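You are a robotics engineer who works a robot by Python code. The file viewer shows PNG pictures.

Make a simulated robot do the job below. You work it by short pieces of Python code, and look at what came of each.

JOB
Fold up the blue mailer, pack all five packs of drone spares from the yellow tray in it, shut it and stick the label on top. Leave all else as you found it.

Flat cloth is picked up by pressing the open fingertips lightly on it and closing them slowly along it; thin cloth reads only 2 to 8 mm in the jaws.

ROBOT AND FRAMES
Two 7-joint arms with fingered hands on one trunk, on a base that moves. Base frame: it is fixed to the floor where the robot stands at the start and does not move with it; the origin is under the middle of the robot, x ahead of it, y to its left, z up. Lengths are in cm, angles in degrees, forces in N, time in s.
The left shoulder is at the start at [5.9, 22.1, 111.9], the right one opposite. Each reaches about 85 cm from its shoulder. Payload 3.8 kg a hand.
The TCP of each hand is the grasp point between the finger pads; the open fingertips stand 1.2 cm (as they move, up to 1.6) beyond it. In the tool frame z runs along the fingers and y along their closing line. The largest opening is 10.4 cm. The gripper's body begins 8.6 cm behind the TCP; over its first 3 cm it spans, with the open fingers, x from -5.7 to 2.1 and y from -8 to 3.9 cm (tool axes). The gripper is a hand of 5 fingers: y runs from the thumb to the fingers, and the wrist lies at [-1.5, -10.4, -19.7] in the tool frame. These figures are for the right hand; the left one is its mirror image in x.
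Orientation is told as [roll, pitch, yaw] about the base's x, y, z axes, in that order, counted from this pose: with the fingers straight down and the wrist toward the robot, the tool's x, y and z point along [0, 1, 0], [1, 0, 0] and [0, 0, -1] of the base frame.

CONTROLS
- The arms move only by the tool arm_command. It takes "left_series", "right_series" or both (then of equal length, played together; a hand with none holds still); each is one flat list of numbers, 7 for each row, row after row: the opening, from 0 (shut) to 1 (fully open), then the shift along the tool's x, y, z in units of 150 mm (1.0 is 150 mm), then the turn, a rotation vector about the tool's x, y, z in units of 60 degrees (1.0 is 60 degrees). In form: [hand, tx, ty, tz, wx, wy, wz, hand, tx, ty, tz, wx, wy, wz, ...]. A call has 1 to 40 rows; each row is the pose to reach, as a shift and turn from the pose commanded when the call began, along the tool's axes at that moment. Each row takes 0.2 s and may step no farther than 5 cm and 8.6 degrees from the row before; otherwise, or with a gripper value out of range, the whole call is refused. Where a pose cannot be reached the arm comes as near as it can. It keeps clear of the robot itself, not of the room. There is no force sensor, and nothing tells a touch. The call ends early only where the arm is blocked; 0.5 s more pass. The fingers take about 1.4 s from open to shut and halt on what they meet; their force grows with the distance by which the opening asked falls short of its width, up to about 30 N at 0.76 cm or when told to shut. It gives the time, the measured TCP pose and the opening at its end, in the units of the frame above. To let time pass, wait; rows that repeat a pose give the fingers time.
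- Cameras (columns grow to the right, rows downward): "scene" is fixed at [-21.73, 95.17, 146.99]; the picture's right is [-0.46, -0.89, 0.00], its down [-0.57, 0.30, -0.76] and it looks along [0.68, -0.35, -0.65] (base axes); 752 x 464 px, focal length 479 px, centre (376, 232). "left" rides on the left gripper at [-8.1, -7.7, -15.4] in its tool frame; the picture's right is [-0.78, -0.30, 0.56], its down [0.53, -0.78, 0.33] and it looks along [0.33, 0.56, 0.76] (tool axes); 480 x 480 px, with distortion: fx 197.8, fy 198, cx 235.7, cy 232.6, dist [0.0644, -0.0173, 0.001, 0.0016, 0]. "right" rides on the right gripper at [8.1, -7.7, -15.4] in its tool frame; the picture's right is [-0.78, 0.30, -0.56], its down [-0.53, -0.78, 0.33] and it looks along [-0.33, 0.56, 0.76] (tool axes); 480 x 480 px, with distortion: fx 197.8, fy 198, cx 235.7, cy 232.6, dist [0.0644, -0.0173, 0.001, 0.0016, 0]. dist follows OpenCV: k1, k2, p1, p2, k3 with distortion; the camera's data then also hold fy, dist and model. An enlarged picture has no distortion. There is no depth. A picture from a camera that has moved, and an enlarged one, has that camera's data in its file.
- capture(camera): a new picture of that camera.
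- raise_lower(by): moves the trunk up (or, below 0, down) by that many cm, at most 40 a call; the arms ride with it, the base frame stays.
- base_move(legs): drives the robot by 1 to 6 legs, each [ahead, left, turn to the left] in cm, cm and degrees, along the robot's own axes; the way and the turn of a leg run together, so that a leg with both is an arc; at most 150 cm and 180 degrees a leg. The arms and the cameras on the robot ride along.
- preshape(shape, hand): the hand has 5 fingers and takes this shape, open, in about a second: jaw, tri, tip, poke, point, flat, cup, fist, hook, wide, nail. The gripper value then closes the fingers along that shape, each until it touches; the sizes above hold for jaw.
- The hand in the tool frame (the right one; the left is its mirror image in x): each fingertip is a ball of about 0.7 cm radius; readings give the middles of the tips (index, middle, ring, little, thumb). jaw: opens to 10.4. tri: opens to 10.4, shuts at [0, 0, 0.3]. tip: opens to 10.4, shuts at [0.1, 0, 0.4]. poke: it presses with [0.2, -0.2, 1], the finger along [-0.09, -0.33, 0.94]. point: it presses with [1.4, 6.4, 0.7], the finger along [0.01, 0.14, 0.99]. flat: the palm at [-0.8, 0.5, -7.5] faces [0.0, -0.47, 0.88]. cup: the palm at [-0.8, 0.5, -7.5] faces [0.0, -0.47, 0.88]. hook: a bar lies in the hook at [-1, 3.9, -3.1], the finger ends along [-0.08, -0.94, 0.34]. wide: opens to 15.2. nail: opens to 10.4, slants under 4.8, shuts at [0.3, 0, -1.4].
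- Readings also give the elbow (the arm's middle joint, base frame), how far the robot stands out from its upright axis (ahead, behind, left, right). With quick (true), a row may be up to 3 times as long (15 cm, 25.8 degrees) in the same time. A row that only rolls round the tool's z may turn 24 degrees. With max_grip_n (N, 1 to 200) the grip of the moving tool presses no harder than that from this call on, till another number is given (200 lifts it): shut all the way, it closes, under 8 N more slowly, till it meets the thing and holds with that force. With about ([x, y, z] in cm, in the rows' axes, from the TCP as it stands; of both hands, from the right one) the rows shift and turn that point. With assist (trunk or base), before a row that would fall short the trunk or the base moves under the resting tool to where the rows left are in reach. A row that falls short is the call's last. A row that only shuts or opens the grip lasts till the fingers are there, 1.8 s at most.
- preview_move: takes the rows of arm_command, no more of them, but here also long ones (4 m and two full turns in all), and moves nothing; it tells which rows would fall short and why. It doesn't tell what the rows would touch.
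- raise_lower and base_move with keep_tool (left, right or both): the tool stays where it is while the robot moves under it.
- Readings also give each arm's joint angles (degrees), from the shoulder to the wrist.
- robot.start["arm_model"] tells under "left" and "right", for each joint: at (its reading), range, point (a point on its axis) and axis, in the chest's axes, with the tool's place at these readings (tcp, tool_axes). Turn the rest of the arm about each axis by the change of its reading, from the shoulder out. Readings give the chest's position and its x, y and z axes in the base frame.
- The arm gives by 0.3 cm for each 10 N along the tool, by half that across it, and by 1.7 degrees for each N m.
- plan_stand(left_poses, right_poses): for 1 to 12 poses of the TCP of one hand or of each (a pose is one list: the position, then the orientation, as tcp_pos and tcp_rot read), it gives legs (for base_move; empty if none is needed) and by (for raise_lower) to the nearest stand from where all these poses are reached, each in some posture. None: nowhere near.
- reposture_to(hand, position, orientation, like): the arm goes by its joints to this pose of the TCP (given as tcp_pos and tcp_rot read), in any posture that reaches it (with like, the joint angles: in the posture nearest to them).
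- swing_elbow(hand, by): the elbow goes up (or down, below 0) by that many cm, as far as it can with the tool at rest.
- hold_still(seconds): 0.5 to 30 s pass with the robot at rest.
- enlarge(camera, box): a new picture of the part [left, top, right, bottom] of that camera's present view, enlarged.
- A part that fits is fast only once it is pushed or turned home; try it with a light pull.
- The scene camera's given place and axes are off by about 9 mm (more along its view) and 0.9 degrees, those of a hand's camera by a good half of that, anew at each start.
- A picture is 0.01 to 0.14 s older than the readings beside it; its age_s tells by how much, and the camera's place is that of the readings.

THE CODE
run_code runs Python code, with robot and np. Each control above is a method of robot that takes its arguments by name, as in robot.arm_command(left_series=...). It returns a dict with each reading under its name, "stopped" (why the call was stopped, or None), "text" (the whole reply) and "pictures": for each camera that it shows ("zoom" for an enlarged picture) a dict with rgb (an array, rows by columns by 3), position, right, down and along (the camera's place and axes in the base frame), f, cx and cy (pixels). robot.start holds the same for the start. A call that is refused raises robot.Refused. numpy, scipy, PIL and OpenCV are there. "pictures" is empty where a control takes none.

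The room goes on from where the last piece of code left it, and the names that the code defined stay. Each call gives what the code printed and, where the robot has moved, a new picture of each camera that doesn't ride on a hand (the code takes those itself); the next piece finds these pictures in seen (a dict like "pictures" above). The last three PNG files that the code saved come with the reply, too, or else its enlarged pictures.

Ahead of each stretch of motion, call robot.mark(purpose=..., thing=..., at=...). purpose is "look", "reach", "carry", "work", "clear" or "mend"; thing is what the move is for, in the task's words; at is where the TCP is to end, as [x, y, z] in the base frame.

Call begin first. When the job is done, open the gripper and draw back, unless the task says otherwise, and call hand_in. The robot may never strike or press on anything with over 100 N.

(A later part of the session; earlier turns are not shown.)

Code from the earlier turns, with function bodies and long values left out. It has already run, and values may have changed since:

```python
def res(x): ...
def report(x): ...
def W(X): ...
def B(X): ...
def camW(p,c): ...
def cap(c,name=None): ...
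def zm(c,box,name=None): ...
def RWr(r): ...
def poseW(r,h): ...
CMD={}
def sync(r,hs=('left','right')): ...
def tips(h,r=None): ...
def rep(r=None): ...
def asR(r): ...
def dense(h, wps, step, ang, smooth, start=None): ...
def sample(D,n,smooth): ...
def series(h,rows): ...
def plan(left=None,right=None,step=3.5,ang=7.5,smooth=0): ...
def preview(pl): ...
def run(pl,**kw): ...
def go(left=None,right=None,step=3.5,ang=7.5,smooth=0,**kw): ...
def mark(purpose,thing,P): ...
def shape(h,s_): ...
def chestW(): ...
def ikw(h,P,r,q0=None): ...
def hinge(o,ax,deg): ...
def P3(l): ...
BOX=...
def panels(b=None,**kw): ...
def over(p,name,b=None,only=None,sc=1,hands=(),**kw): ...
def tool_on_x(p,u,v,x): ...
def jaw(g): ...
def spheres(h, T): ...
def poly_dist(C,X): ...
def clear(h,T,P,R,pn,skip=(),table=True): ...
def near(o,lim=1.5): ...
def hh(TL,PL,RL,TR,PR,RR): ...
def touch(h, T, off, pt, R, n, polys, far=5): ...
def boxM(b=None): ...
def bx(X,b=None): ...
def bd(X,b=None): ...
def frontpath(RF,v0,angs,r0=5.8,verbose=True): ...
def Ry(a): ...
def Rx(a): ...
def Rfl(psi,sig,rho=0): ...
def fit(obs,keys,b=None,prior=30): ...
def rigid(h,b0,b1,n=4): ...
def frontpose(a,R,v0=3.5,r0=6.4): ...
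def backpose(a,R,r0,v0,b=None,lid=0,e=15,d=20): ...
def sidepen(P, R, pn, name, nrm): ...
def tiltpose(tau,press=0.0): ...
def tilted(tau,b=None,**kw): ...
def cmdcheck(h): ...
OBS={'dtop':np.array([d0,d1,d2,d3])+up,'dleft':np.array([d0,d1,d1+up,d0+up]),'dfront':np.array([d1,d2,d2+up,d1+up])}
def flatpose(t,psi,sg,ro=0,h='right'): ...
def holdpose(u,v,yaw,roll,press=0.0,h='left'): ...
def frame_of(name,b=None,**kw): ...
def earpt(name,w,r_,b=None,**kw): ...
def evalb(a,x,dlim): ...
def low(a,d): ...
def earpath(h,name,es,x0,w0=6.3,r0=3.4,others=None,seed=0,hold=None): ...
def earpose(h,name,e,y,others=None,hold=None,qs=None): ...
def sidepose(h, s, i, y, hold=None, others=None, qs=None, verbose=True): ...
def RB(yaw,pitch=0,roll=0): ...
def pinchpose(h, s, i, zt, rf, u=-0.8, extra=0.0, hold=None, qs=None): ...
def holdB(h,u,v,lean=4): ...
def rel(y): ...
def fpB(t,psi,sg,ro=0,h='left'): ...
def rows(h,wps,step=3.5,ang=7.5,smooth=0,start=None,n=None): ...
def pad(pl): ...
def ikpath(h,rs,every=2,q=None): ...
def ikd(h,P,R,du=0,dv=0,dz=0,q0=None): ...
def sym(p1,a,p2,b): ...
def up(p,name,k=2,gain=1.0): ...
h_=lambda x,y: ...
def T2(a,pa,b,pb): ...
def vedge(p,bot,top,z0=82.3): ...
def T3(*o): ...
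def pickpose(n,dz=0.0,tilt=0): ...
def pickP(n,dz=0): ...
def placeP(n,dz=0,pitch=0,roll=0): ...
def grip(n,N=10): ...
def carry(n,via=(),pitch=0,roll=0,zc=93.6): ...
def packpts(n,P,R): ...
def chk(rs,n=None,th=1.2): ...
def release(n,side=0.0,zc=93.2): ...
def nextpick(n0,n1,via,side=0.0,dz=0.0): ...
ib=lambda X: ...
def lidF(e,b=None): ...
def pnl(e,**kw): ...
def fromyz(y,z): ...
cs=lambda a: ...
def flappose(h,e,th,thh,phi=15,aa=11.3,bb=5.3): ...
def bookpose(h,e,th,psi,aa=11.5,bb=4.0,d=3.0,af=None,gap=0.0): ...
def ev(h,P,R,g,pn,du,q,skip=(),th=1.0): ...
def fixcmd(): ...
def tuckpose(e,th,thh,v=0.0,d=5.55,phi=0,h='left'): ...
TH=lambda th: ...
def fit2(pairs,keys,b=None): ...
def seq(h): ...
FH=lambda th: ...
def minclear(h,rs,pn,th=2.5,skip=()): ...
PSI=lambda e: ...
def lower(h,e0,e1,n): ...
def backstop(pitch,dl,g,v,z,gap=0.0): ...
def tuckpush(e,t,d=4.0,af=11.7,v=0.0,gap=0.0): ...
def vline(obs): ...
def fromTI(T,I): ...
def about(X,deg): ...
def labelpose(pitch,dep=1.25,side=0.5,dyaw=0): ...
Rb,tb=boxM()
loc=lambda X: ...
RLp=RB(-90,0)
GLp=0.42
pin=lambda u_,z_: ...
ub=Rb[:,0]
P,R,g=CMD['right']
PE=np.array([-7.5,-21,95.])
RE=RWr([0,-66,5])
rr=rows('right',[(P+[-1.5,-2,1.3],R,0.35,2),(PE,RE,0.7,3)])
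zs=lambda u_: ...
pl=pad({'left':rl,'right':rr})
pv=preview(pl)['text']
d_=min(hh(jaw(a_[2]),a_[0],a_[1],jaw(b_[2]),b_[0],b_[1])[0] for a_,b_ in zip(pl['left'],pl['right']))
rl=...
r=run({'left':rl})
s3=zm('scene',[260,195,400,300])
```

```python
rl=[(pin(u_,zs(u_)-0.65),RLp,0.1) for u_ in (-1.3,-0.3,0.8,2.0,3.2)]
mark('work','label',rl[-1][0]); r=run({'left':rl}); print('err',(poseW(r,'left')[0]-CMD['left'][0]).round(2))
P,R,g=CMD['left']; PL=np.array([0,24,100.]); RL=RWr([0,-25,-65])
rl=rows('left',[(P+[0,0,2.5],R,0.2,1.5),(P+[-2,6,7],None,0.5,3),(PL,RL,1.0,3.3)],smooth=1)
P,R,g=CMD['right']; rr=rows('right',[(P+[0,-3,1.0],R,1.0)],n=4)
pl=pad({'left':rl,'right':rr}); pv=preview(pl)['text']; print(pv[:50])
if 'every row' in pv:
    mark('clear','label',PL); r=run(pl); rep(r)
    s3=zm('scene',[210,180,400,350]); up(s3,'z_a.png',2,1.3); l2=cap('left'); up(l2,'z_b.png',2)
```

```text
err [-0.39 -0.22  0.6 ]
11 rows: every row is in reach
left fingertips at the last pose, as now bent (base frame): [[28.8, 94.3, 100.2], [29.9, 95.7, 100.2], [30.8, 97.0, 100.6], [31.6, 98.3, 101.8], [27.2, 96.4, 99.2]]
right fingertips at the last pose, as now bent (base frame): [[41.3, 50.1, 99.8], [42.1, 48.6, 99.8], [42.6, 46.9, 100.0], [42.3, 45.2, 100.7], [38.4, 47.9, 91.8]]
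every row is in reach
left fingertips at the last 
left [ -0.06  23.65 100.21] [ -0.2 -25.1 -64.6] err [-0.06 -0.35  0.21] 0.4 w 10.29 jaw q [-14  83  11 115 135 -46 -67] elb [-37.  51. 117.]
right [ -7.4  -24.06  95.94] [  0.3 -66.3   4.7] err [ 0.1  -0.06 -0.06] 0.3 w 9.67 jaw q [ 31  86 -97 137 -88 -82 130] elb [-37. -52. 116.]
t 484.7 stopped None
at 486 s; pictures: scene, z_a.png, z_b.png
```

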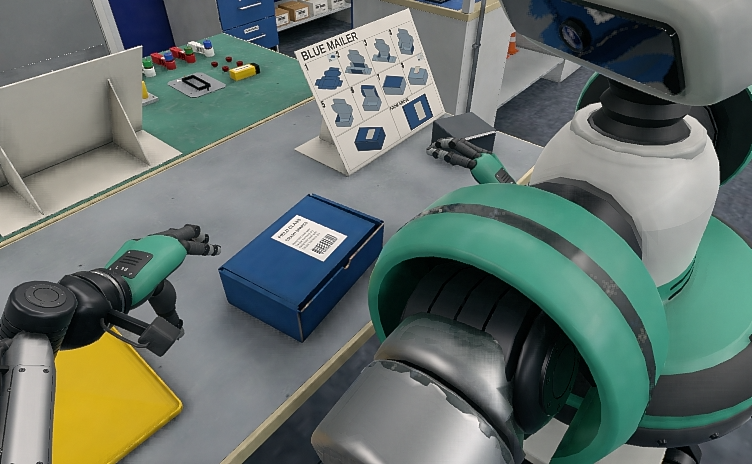

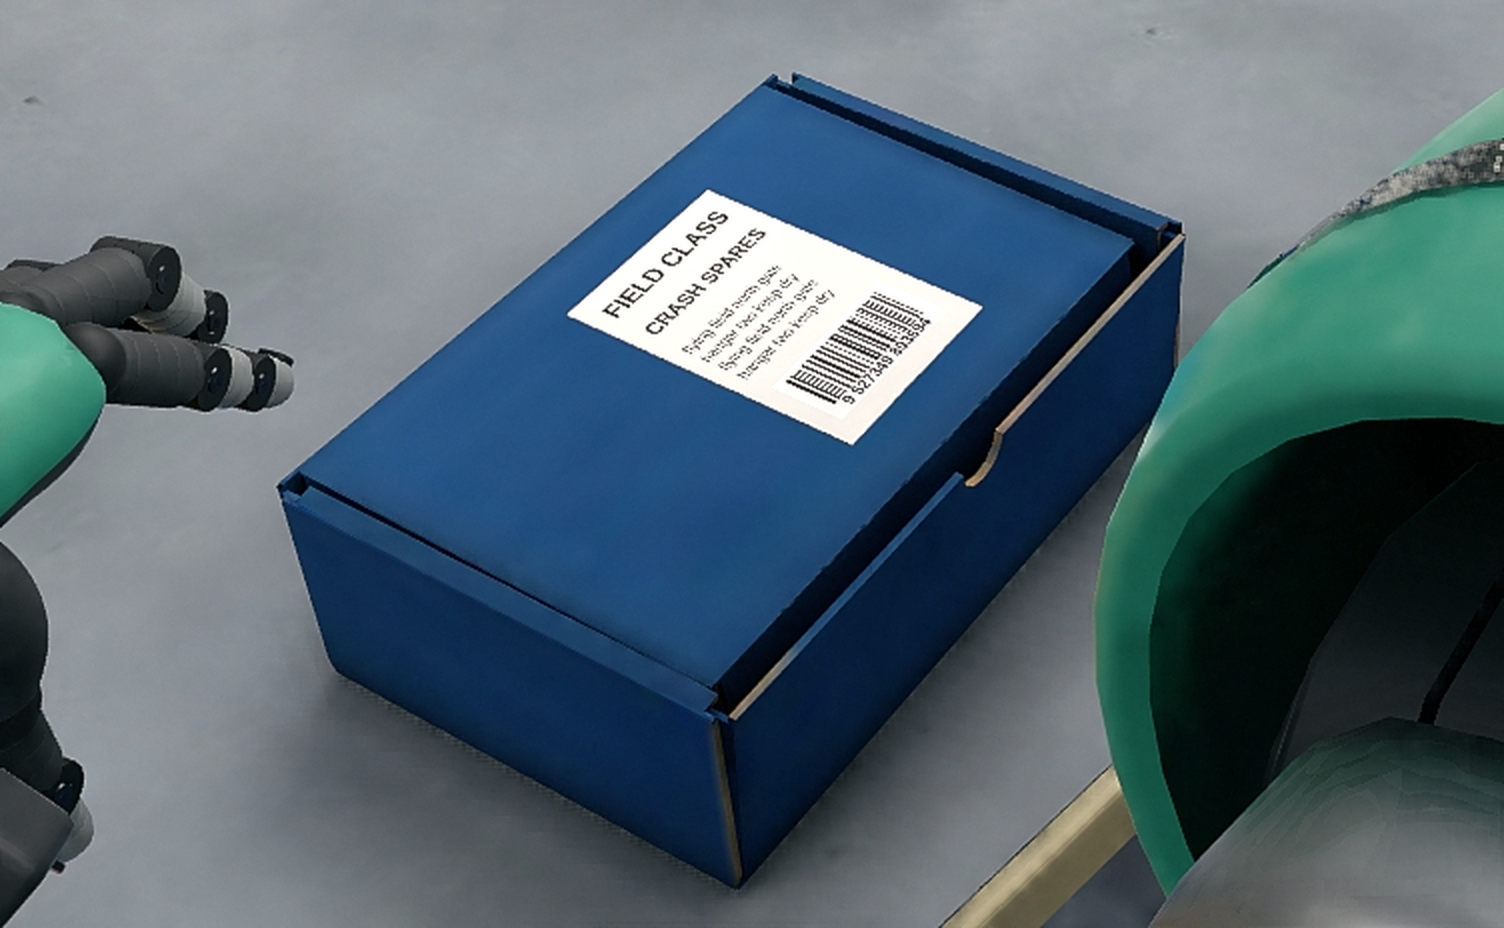

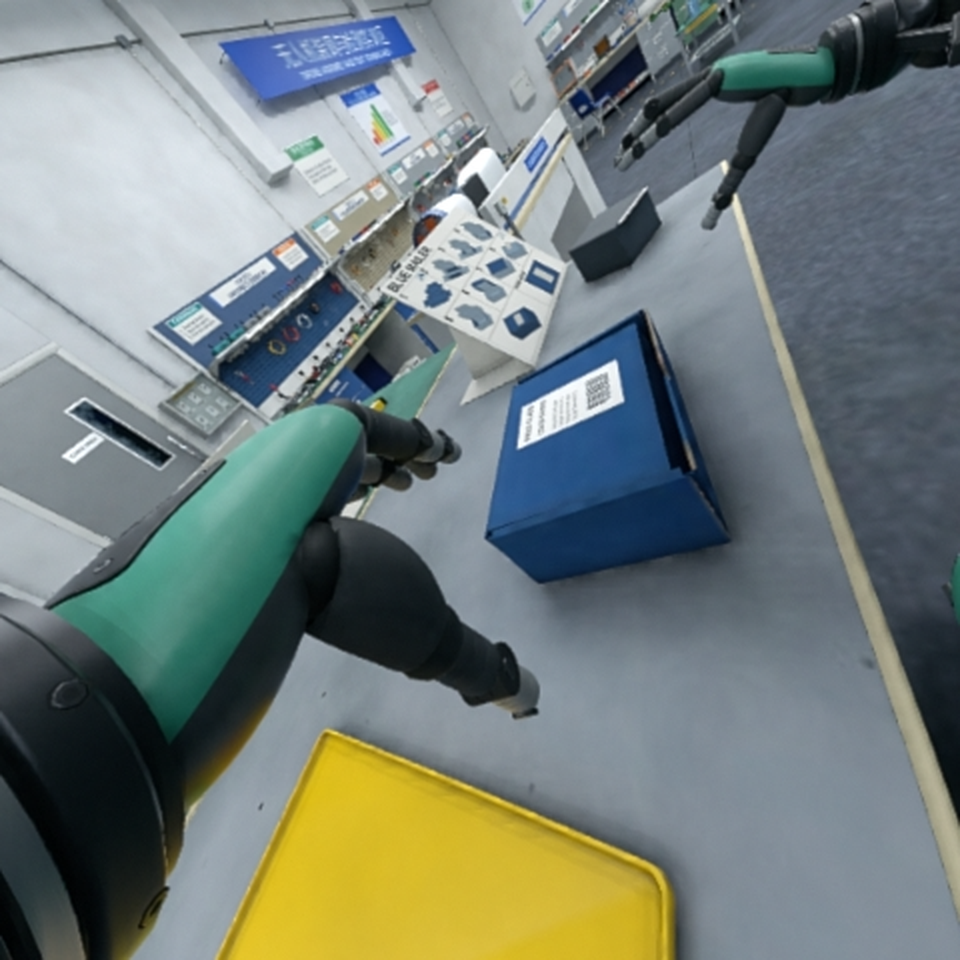

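```python
zl=zm('left',[230,140,380,300]); up(zl,'z_b.png',2,1.5)
f_=fit2([(s3,[('front',2,735,717),('front',1,1183,237),('base',3,739,887),('base',2,335,672),('lid',2,717,683),('lid',1,1131,238),('lid',3,305,478),('lid',0,766,82)])],['u','v','yaw','front','back','lid'])
print(f_['back']+f_['lid'])
```

```text
{'u': 3.99, 'v': 1.1, 'yaw': 8.75, 'front': 85.65, 'back': 86.89, 'lid': 93.39} res [0.07 0.05 0.17 0.19 0.12 0.28 0.2  0.32]
180.28
at 488 s; pictures: z_b.png
```

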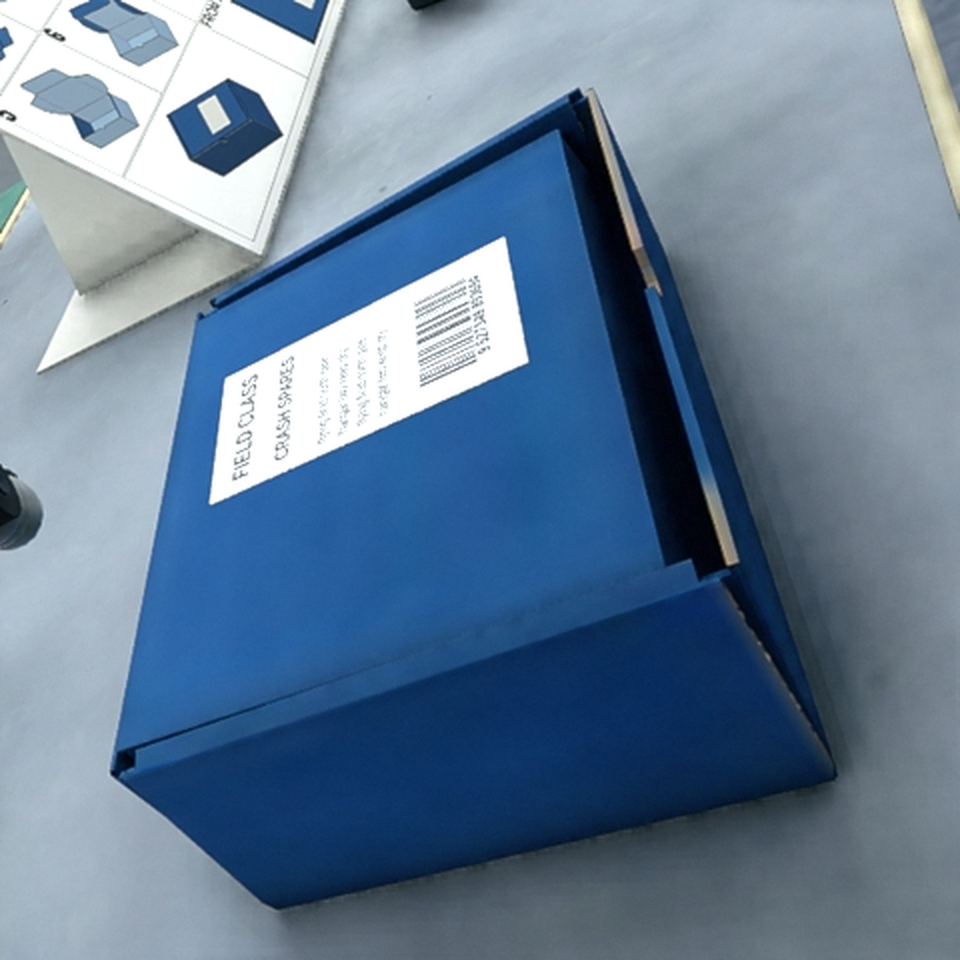

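```python
BOX.update(f_); Rb,tb=boxM(); pin2=lambda u_,z_:bx([u_,4.6,z_]); RLp=RB(-90,0)
rl=rows('left',[(pin2(1.5,13.0)+bd([0,3,0]),RLp,0.1,3.3),(pin2(1.0,zs(1)+0.7),RLp,0.1,2.0)],smooth=1)
rl+=[(pin2(0.9,zs(1)-0.2),RLp,0.1)]+[(pin2(u_,zs(u_)-0.75),RLp,0.1) for u_ in (0.5,-0.5,-1.6,-2.7,-3.8,-4.8)]
pv=preview({'left':rl})['text']; print(pv[:60],minclear('left',rl[:-7],panels(),1.5))
if 'every row' in pv:
    mark('mend','lid of the mailer',rl[-1][0]); r=run({'left':rl}); rep(r); print('tips',ib(tips('left')).round(2))
    s4=zm('scene',[210,180,400,350]); up(s4,'z_a.png',2,1.3); zl=zm('left',[160,100,420,360]); up(zl,'z_b.png',2,1.5)
```

```text
16 rows: every row is in reach
left fingertips at the last pose, as now bent (base frame): [[36.7, 72.3, 90.0], [38.2, 73.1, 90.0], [39.7, 73.9, 90.2], [40.9, 75.0, 92.2], [31.1, 82.7, 90.1]]
every row is in reach
left fingertips at the last pose, as n {'lid': (0.7, 'th', 8)}
left [-1.32  4.85 90.95] [  0.5  -0.2 -81.2] err [ 0.13 -0.06  0.77] 0.5 w 1.17 jaw q [ 46  43 -52 112  76 -69 -28] elb [-23.  40. 105.]
right [ -7.38 -24.03  95.88] [  0.3 -66.2   4.8] err [ 0.12 -0.03 -0.12] 0.2 w 9.67 jaw q [ 31  86 -97 136 -88 -82 131] elb [-37. -51. 116.]
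t 493.5 stopped None
tips [[-5.28  3.22  8.3 ]
 [-3.54  3.04  8.4 ]
 [-2.01  3.26  8.76]
 [-0.49  3.13  9.91]
 [-4.46  5.94  8.45]]
at 494 s; pictures: scene, z_a.png, z_b.png
```

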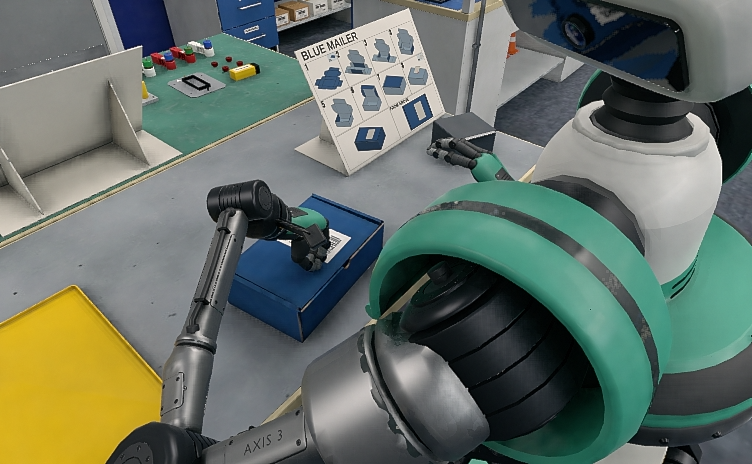

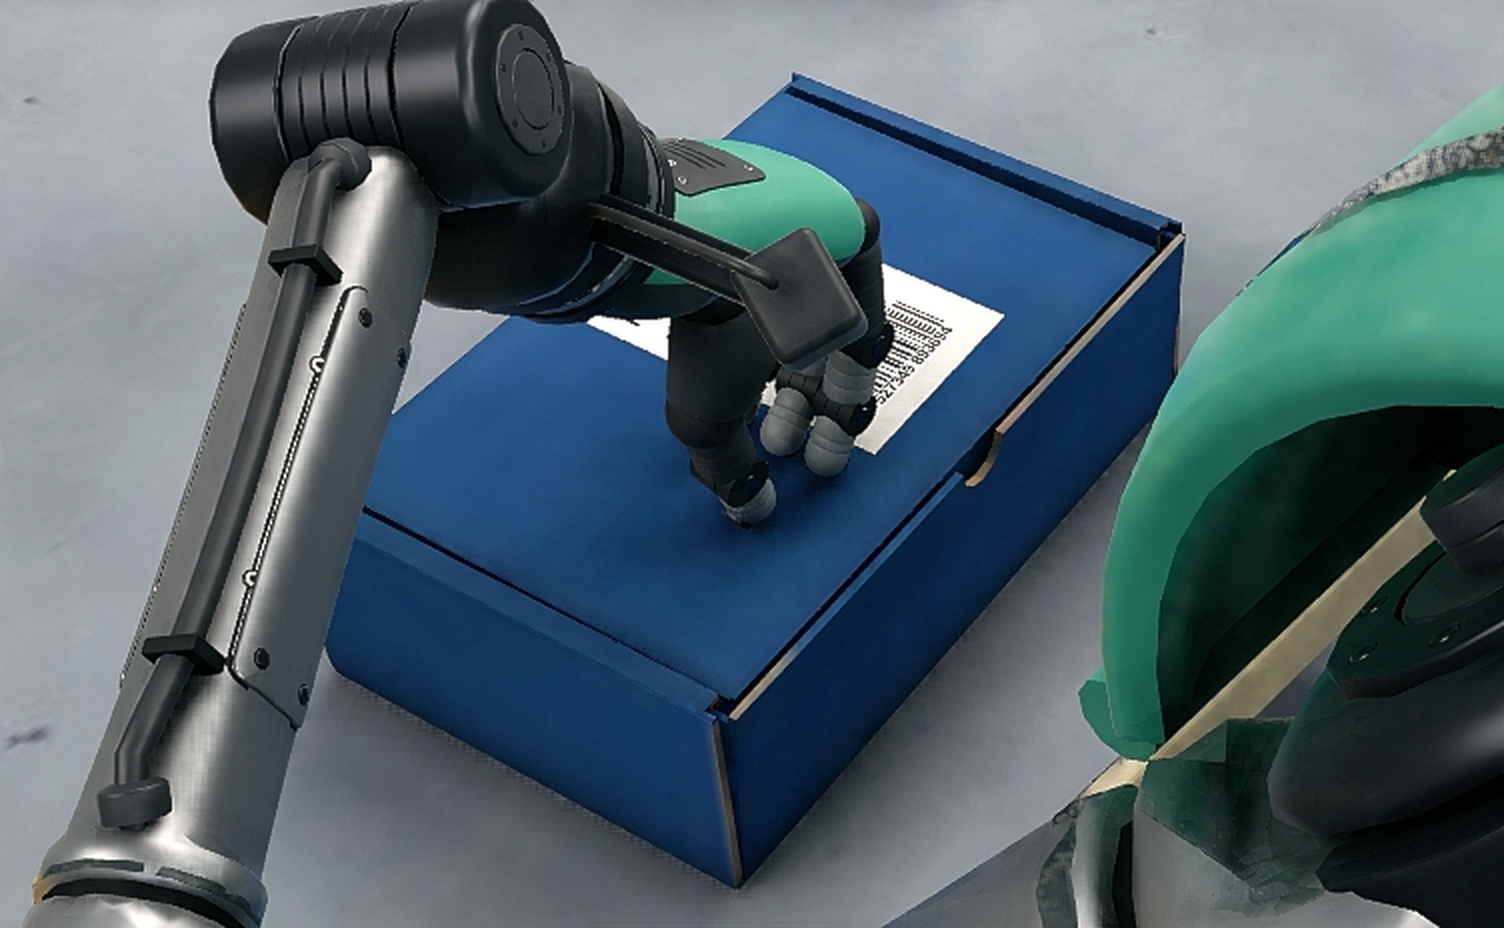

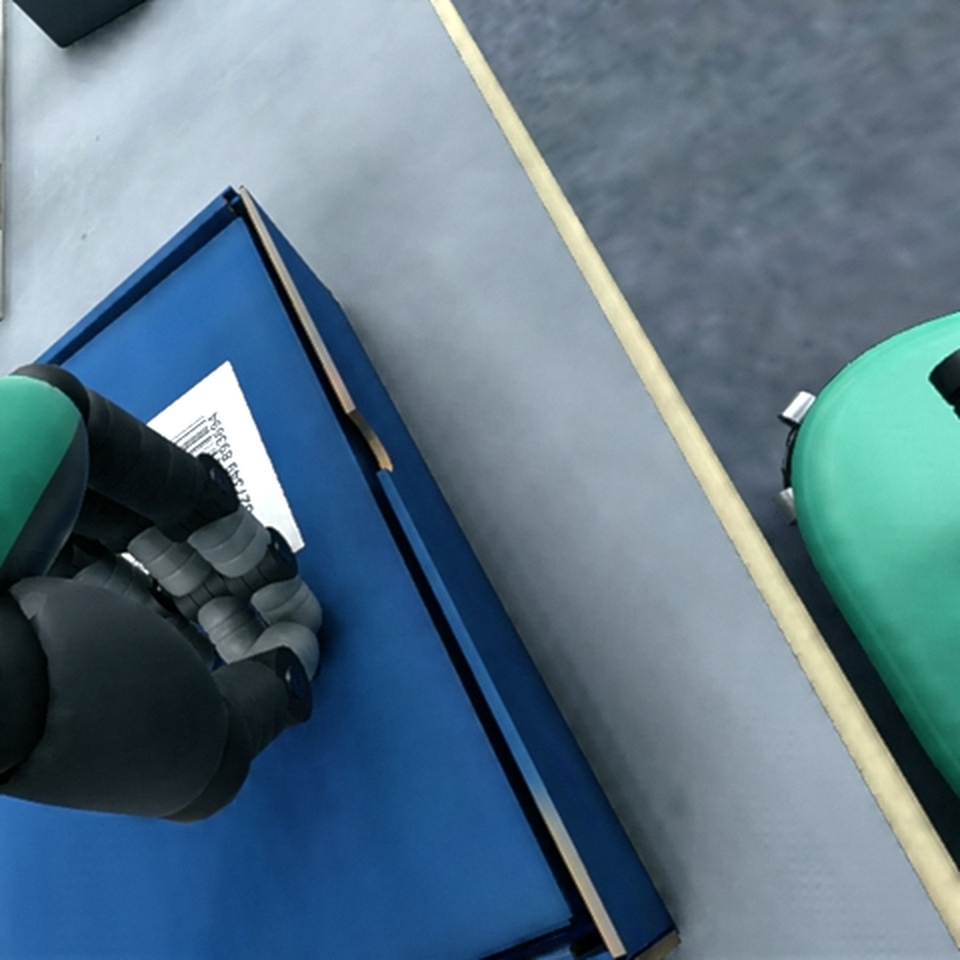

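```python
print(rep())
P,R,g=CMD['left']; print(P,g)
PL=np.array([0,24,100.]); RL=RWr([0,-25,-65])
pl={'left':rows('left',[(P+np.array([0,0,3.]),R,0.2,1.5),(P+np.array([0,6,8.]),None,0.5,3),(PL,RL,1.0,3.3)])}
print(preview(pl)['text'])
```

```text
left [-1.32  4.85 90.95] [  0.5  -0.2 -81.2] err [ 0.13 -0.06  0.77] 0.5 w 1.17 jaw q [ 46  43 -52 112  76 -69 -28] elb [-23.  40. 105.]
right [ -7.38 -24.03  95.88] [  0.3 -66.2   4.8] err [ 0.12 -0.03 -0.12] 0.2 w 9.67 jaw q [ 31  86 -97 136 -88 -82 131] elb [-37. -51. 116.]
t 493.5 stopped None
None
[-1.45  4.92 90.18] 0.1
9 rows: every row is in reach
left fingertips at the last pose, as now bent (base frame): [[28.9, 94.2, 100.2], [29.9, 95.7, 100.2], [30.8, 97.0, 100.6], [31.5, 98.4, 101.7], [27.2, 96.6, 99.1]]
every row is in reach
left fingertips at the last pose, as now bent (base frame): [[28.9, 94.2, 100.2], [29.9, 95.7, 100.2], [30.8, 97.0, 100.6], [31.5, 98.4, 101.7], [27.2, 96.6, 99.1]]
at 496 s; pictures: scene
```

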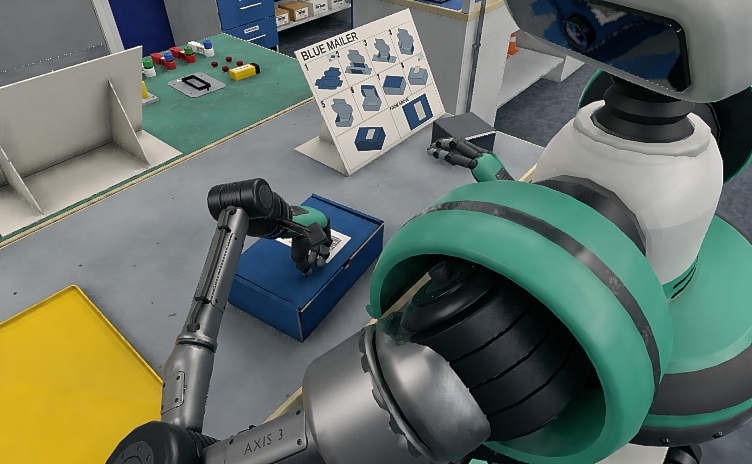

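```python
mark('clear','lid of the mailer',PL)
run(pl)
rep()
z=zm('scene',[210,180,400,350],'z_a.png')
```

```text
left [ 0.33 23.91 99.72] [ -0.  -24.9 -65. ] err [ 0.33 -0.09 -0.28] 0.1 w 9.4 jaw q [  5  92 -14 114 149 -40 -78] elb [-36.  51. 121.]
right [ -7.33 -24.03  95.9 ] [  0.4 -66.2   4.8] err [ 0.17 -0.03 -0.1 ] 0.3 w 9.67 jaw q [ 31  86 -97 137 -88 -82 130] elb [-37. -51. 116.]
t 499.0 stopped None
at 499 s; pictures: scene, z_a.png
```

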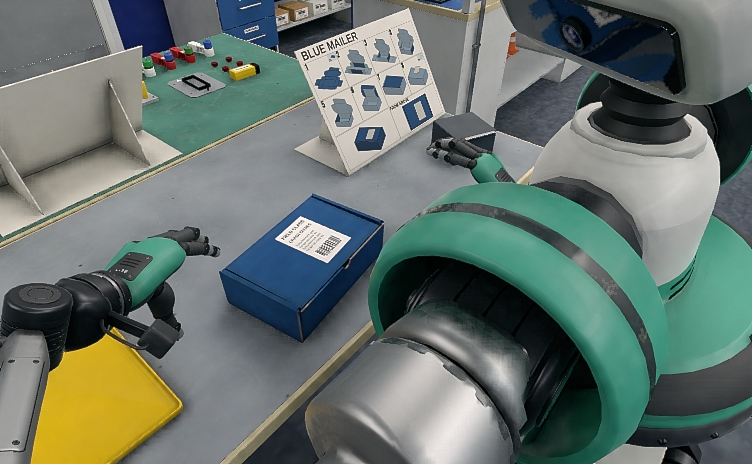

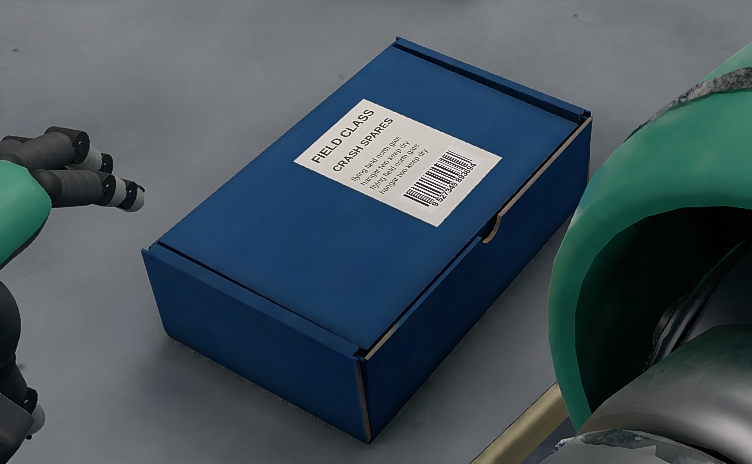

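```python
r=robot.hold_still(seconds=2)
z=zm('scene',[210,180,400,350],'z_a.png')
pl_=cap('left'); pr_=cap('right')
up(pl_,'l_a.png',2,1.2); up(pr_,'r_a.png',2,1.2)
```

```text
at 504 s; pictures: scene, z_a.png, l_a.png, r_a.png
```

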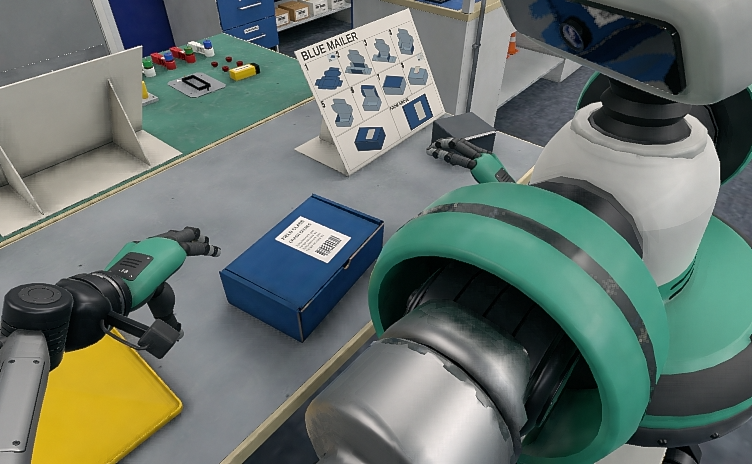

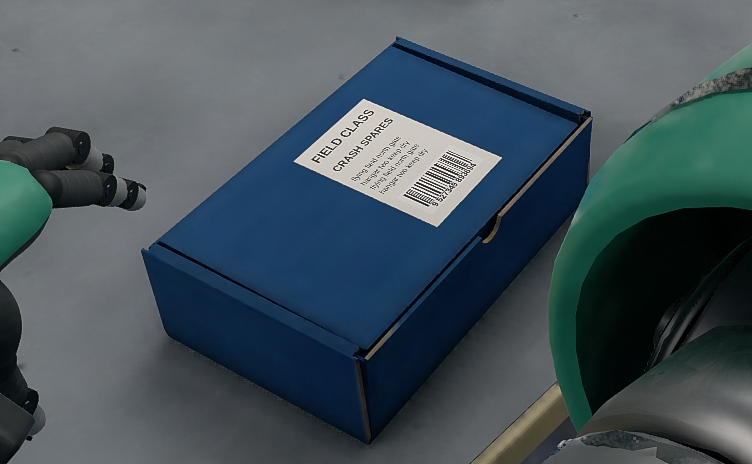

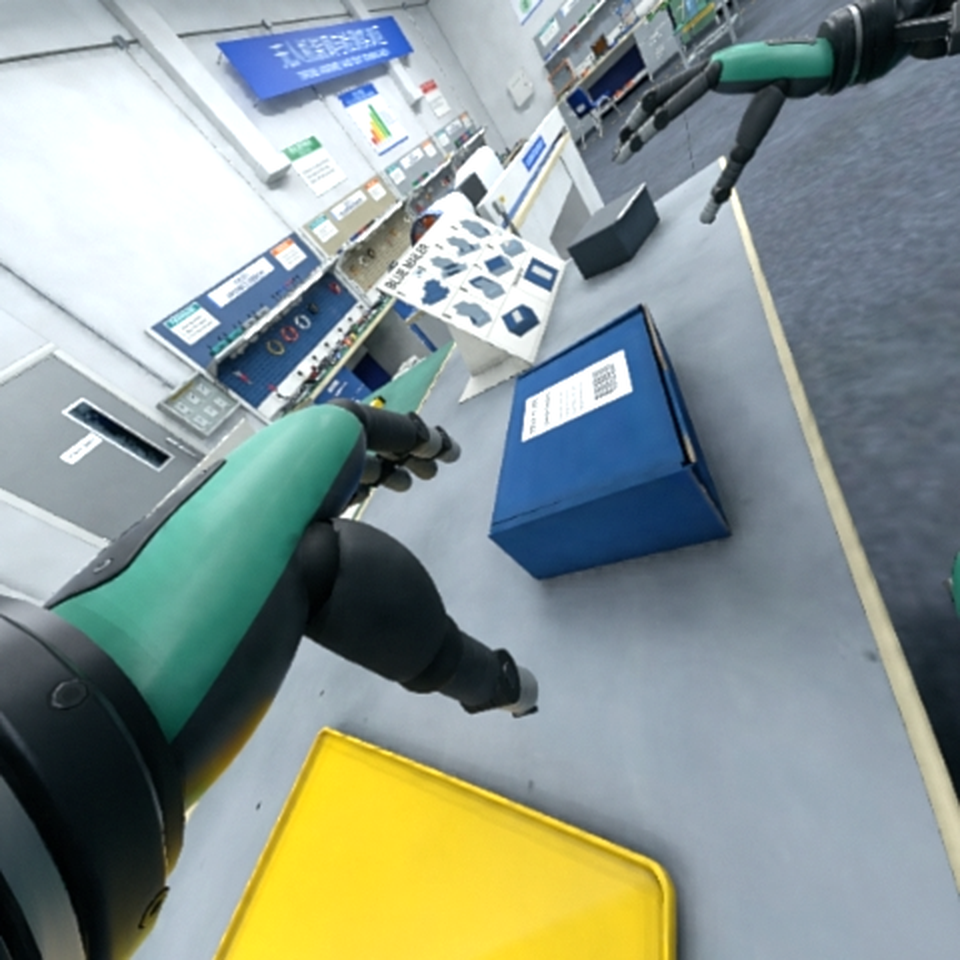

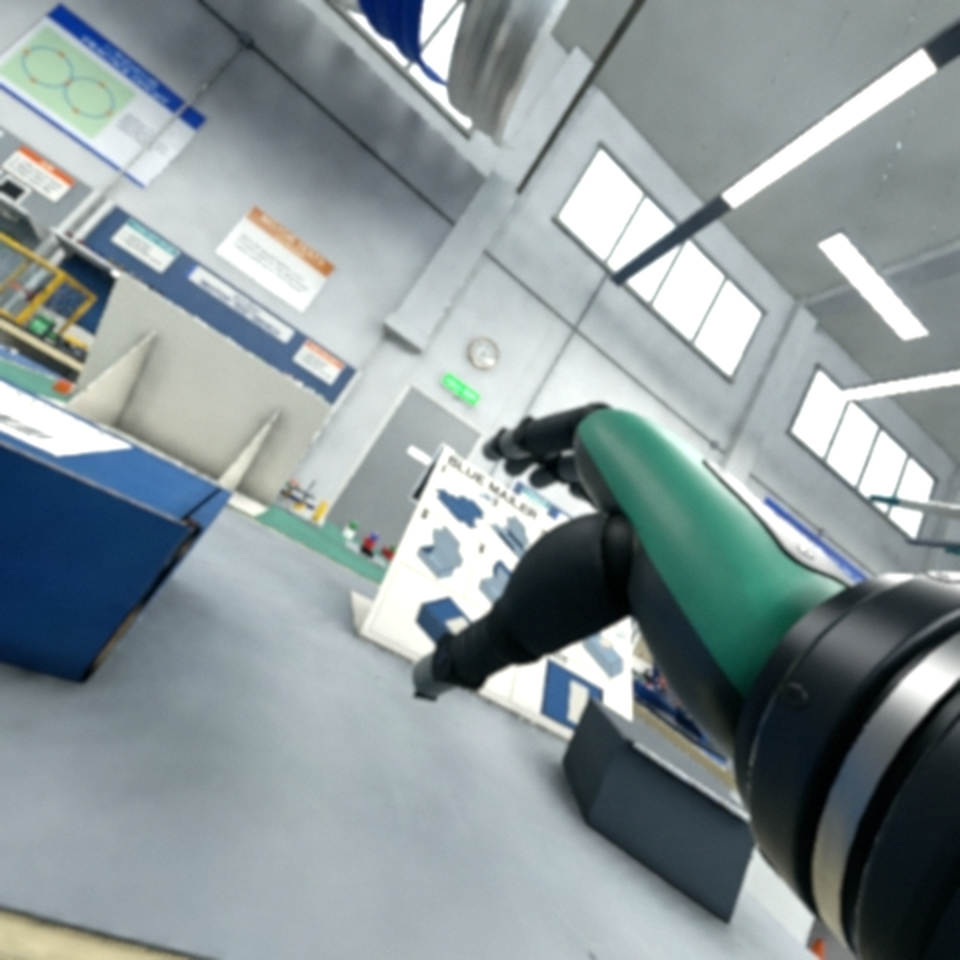

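```python
z1=zm('scene',[290,5,460,180],'z_a.png')
z2=zm('left',[235,140,385,300],'z_b.png')
z3=zm('scene',[270,230,390,345],'z_c.png')
```

```text
at 506 s; pictures: z_a.png, z_b.png, z_c.png
```

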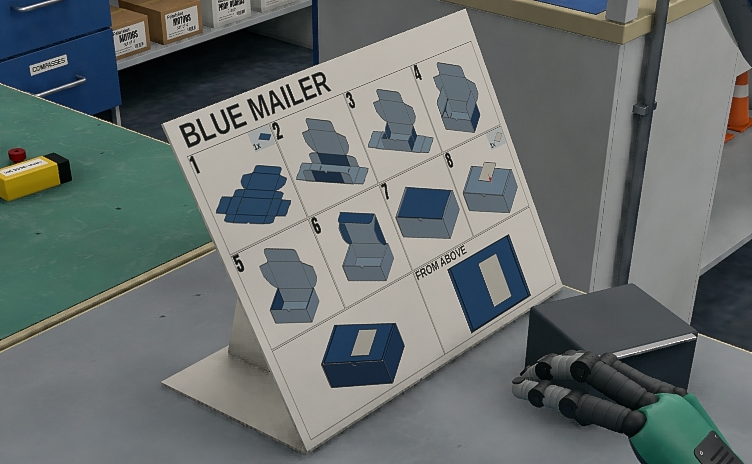

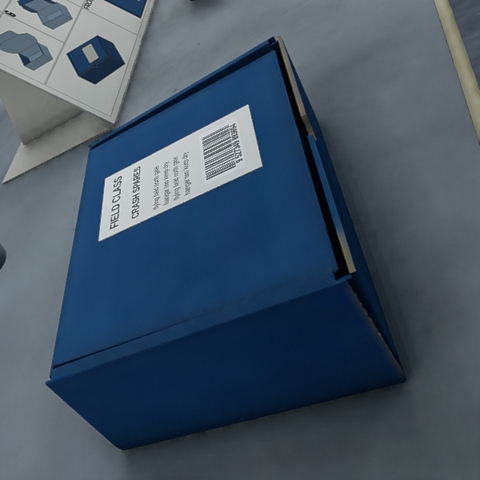

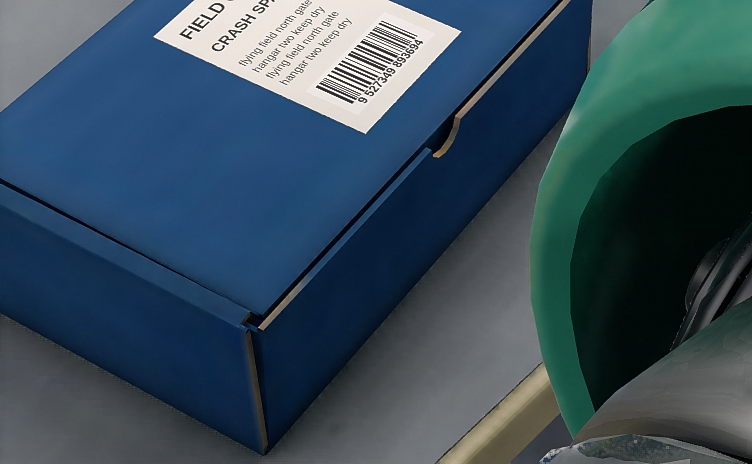

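```python
def ray_(p,x,y):
    d=np.array(p['along'])+np.array(p['right'])*(x-p['cx'])/p['f']+np.array(p['down'])*(y-p['cy'])/p['f']
    return np.array(p['position'],float),d/np.linalg.norm(d)
def tri_(a,b):
    A_=np.zeros((3,3));b_=np.zeros(3)
    for o,d in (a,b):
        M=np.eye(3)-np.outer(d,d);A_+=M;b_+=M@o
    return np.linalg.solve(A_,b_)
pts={'side top back':((141,250),(46,383)),'side top front':((357,361),(347,281)),'side bot front':((370,443),(405,381)),'side bot back':((167,333),(124,449)),'lid front L':((366,349),(338,271)),'lid back L':((157,241),(51,370)),'front top L':((366,358),(355,272)),
'label BL':((293,161),(99,241)),'label BR':((364,98),(105,177)),'label FR':((502,157),(249,104)),'label FL':((440,227),(261,166))}
for k,(a,b) in pts.items():
    X=tri_(ray_(z,*a),ray_(z2,*b)); print(k,np.round(ib(W(X)),2))
```

```text
side top back [-58.15 -35.68   8.42]
side top front [-73.18 -29.74   7.79]
side bot front [-73.08 -30.04  -0.24]
side bot back [-58.38 -35.52   0.98]
lid front L [-73.35 -30.93   7.43]
lid back L [-58.44 -37.12   7.85]
front top L [-73.67 -29.92   7.84]
label BL [-64.71 -45.11   8.25]
label BR [-67.59 -52.14   8.37]
label FR [-78.08 -48.09   7.76]
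label FL [-75.28 -41.45   7.42]
at 506 s; pictures: none, as the robot has not moved
```

```python
for k,(a,b) in pts.items():
    X=tri_(ray_(z,*a),ray_(z2,*b)); print(k,np.round(ib(X),2))
```

```text
side top back [ 7.82 13.19  8.42]
side top front [-8.33 12.84  7.79]
side bot front [-8.12 12.61 -0.24]
side bot back [ 7.55 13.25  0.98]
lid front L [-8.03 11.68  7.43]
lid back L [ 8.11 11.75  7.85]
front top L [-8.71 12.49  7.84]
label BL [5.43 1.95 8.25]
label BR [ 5.5  -5.65  8.37]
label FR [-5.74 -5.97  7.76]
label FL [-5.73  1.23  7.42]
at 506 s; pictures: none, as the robot has not moved
```

Request:
hand_in()

```text
Handed in.
```

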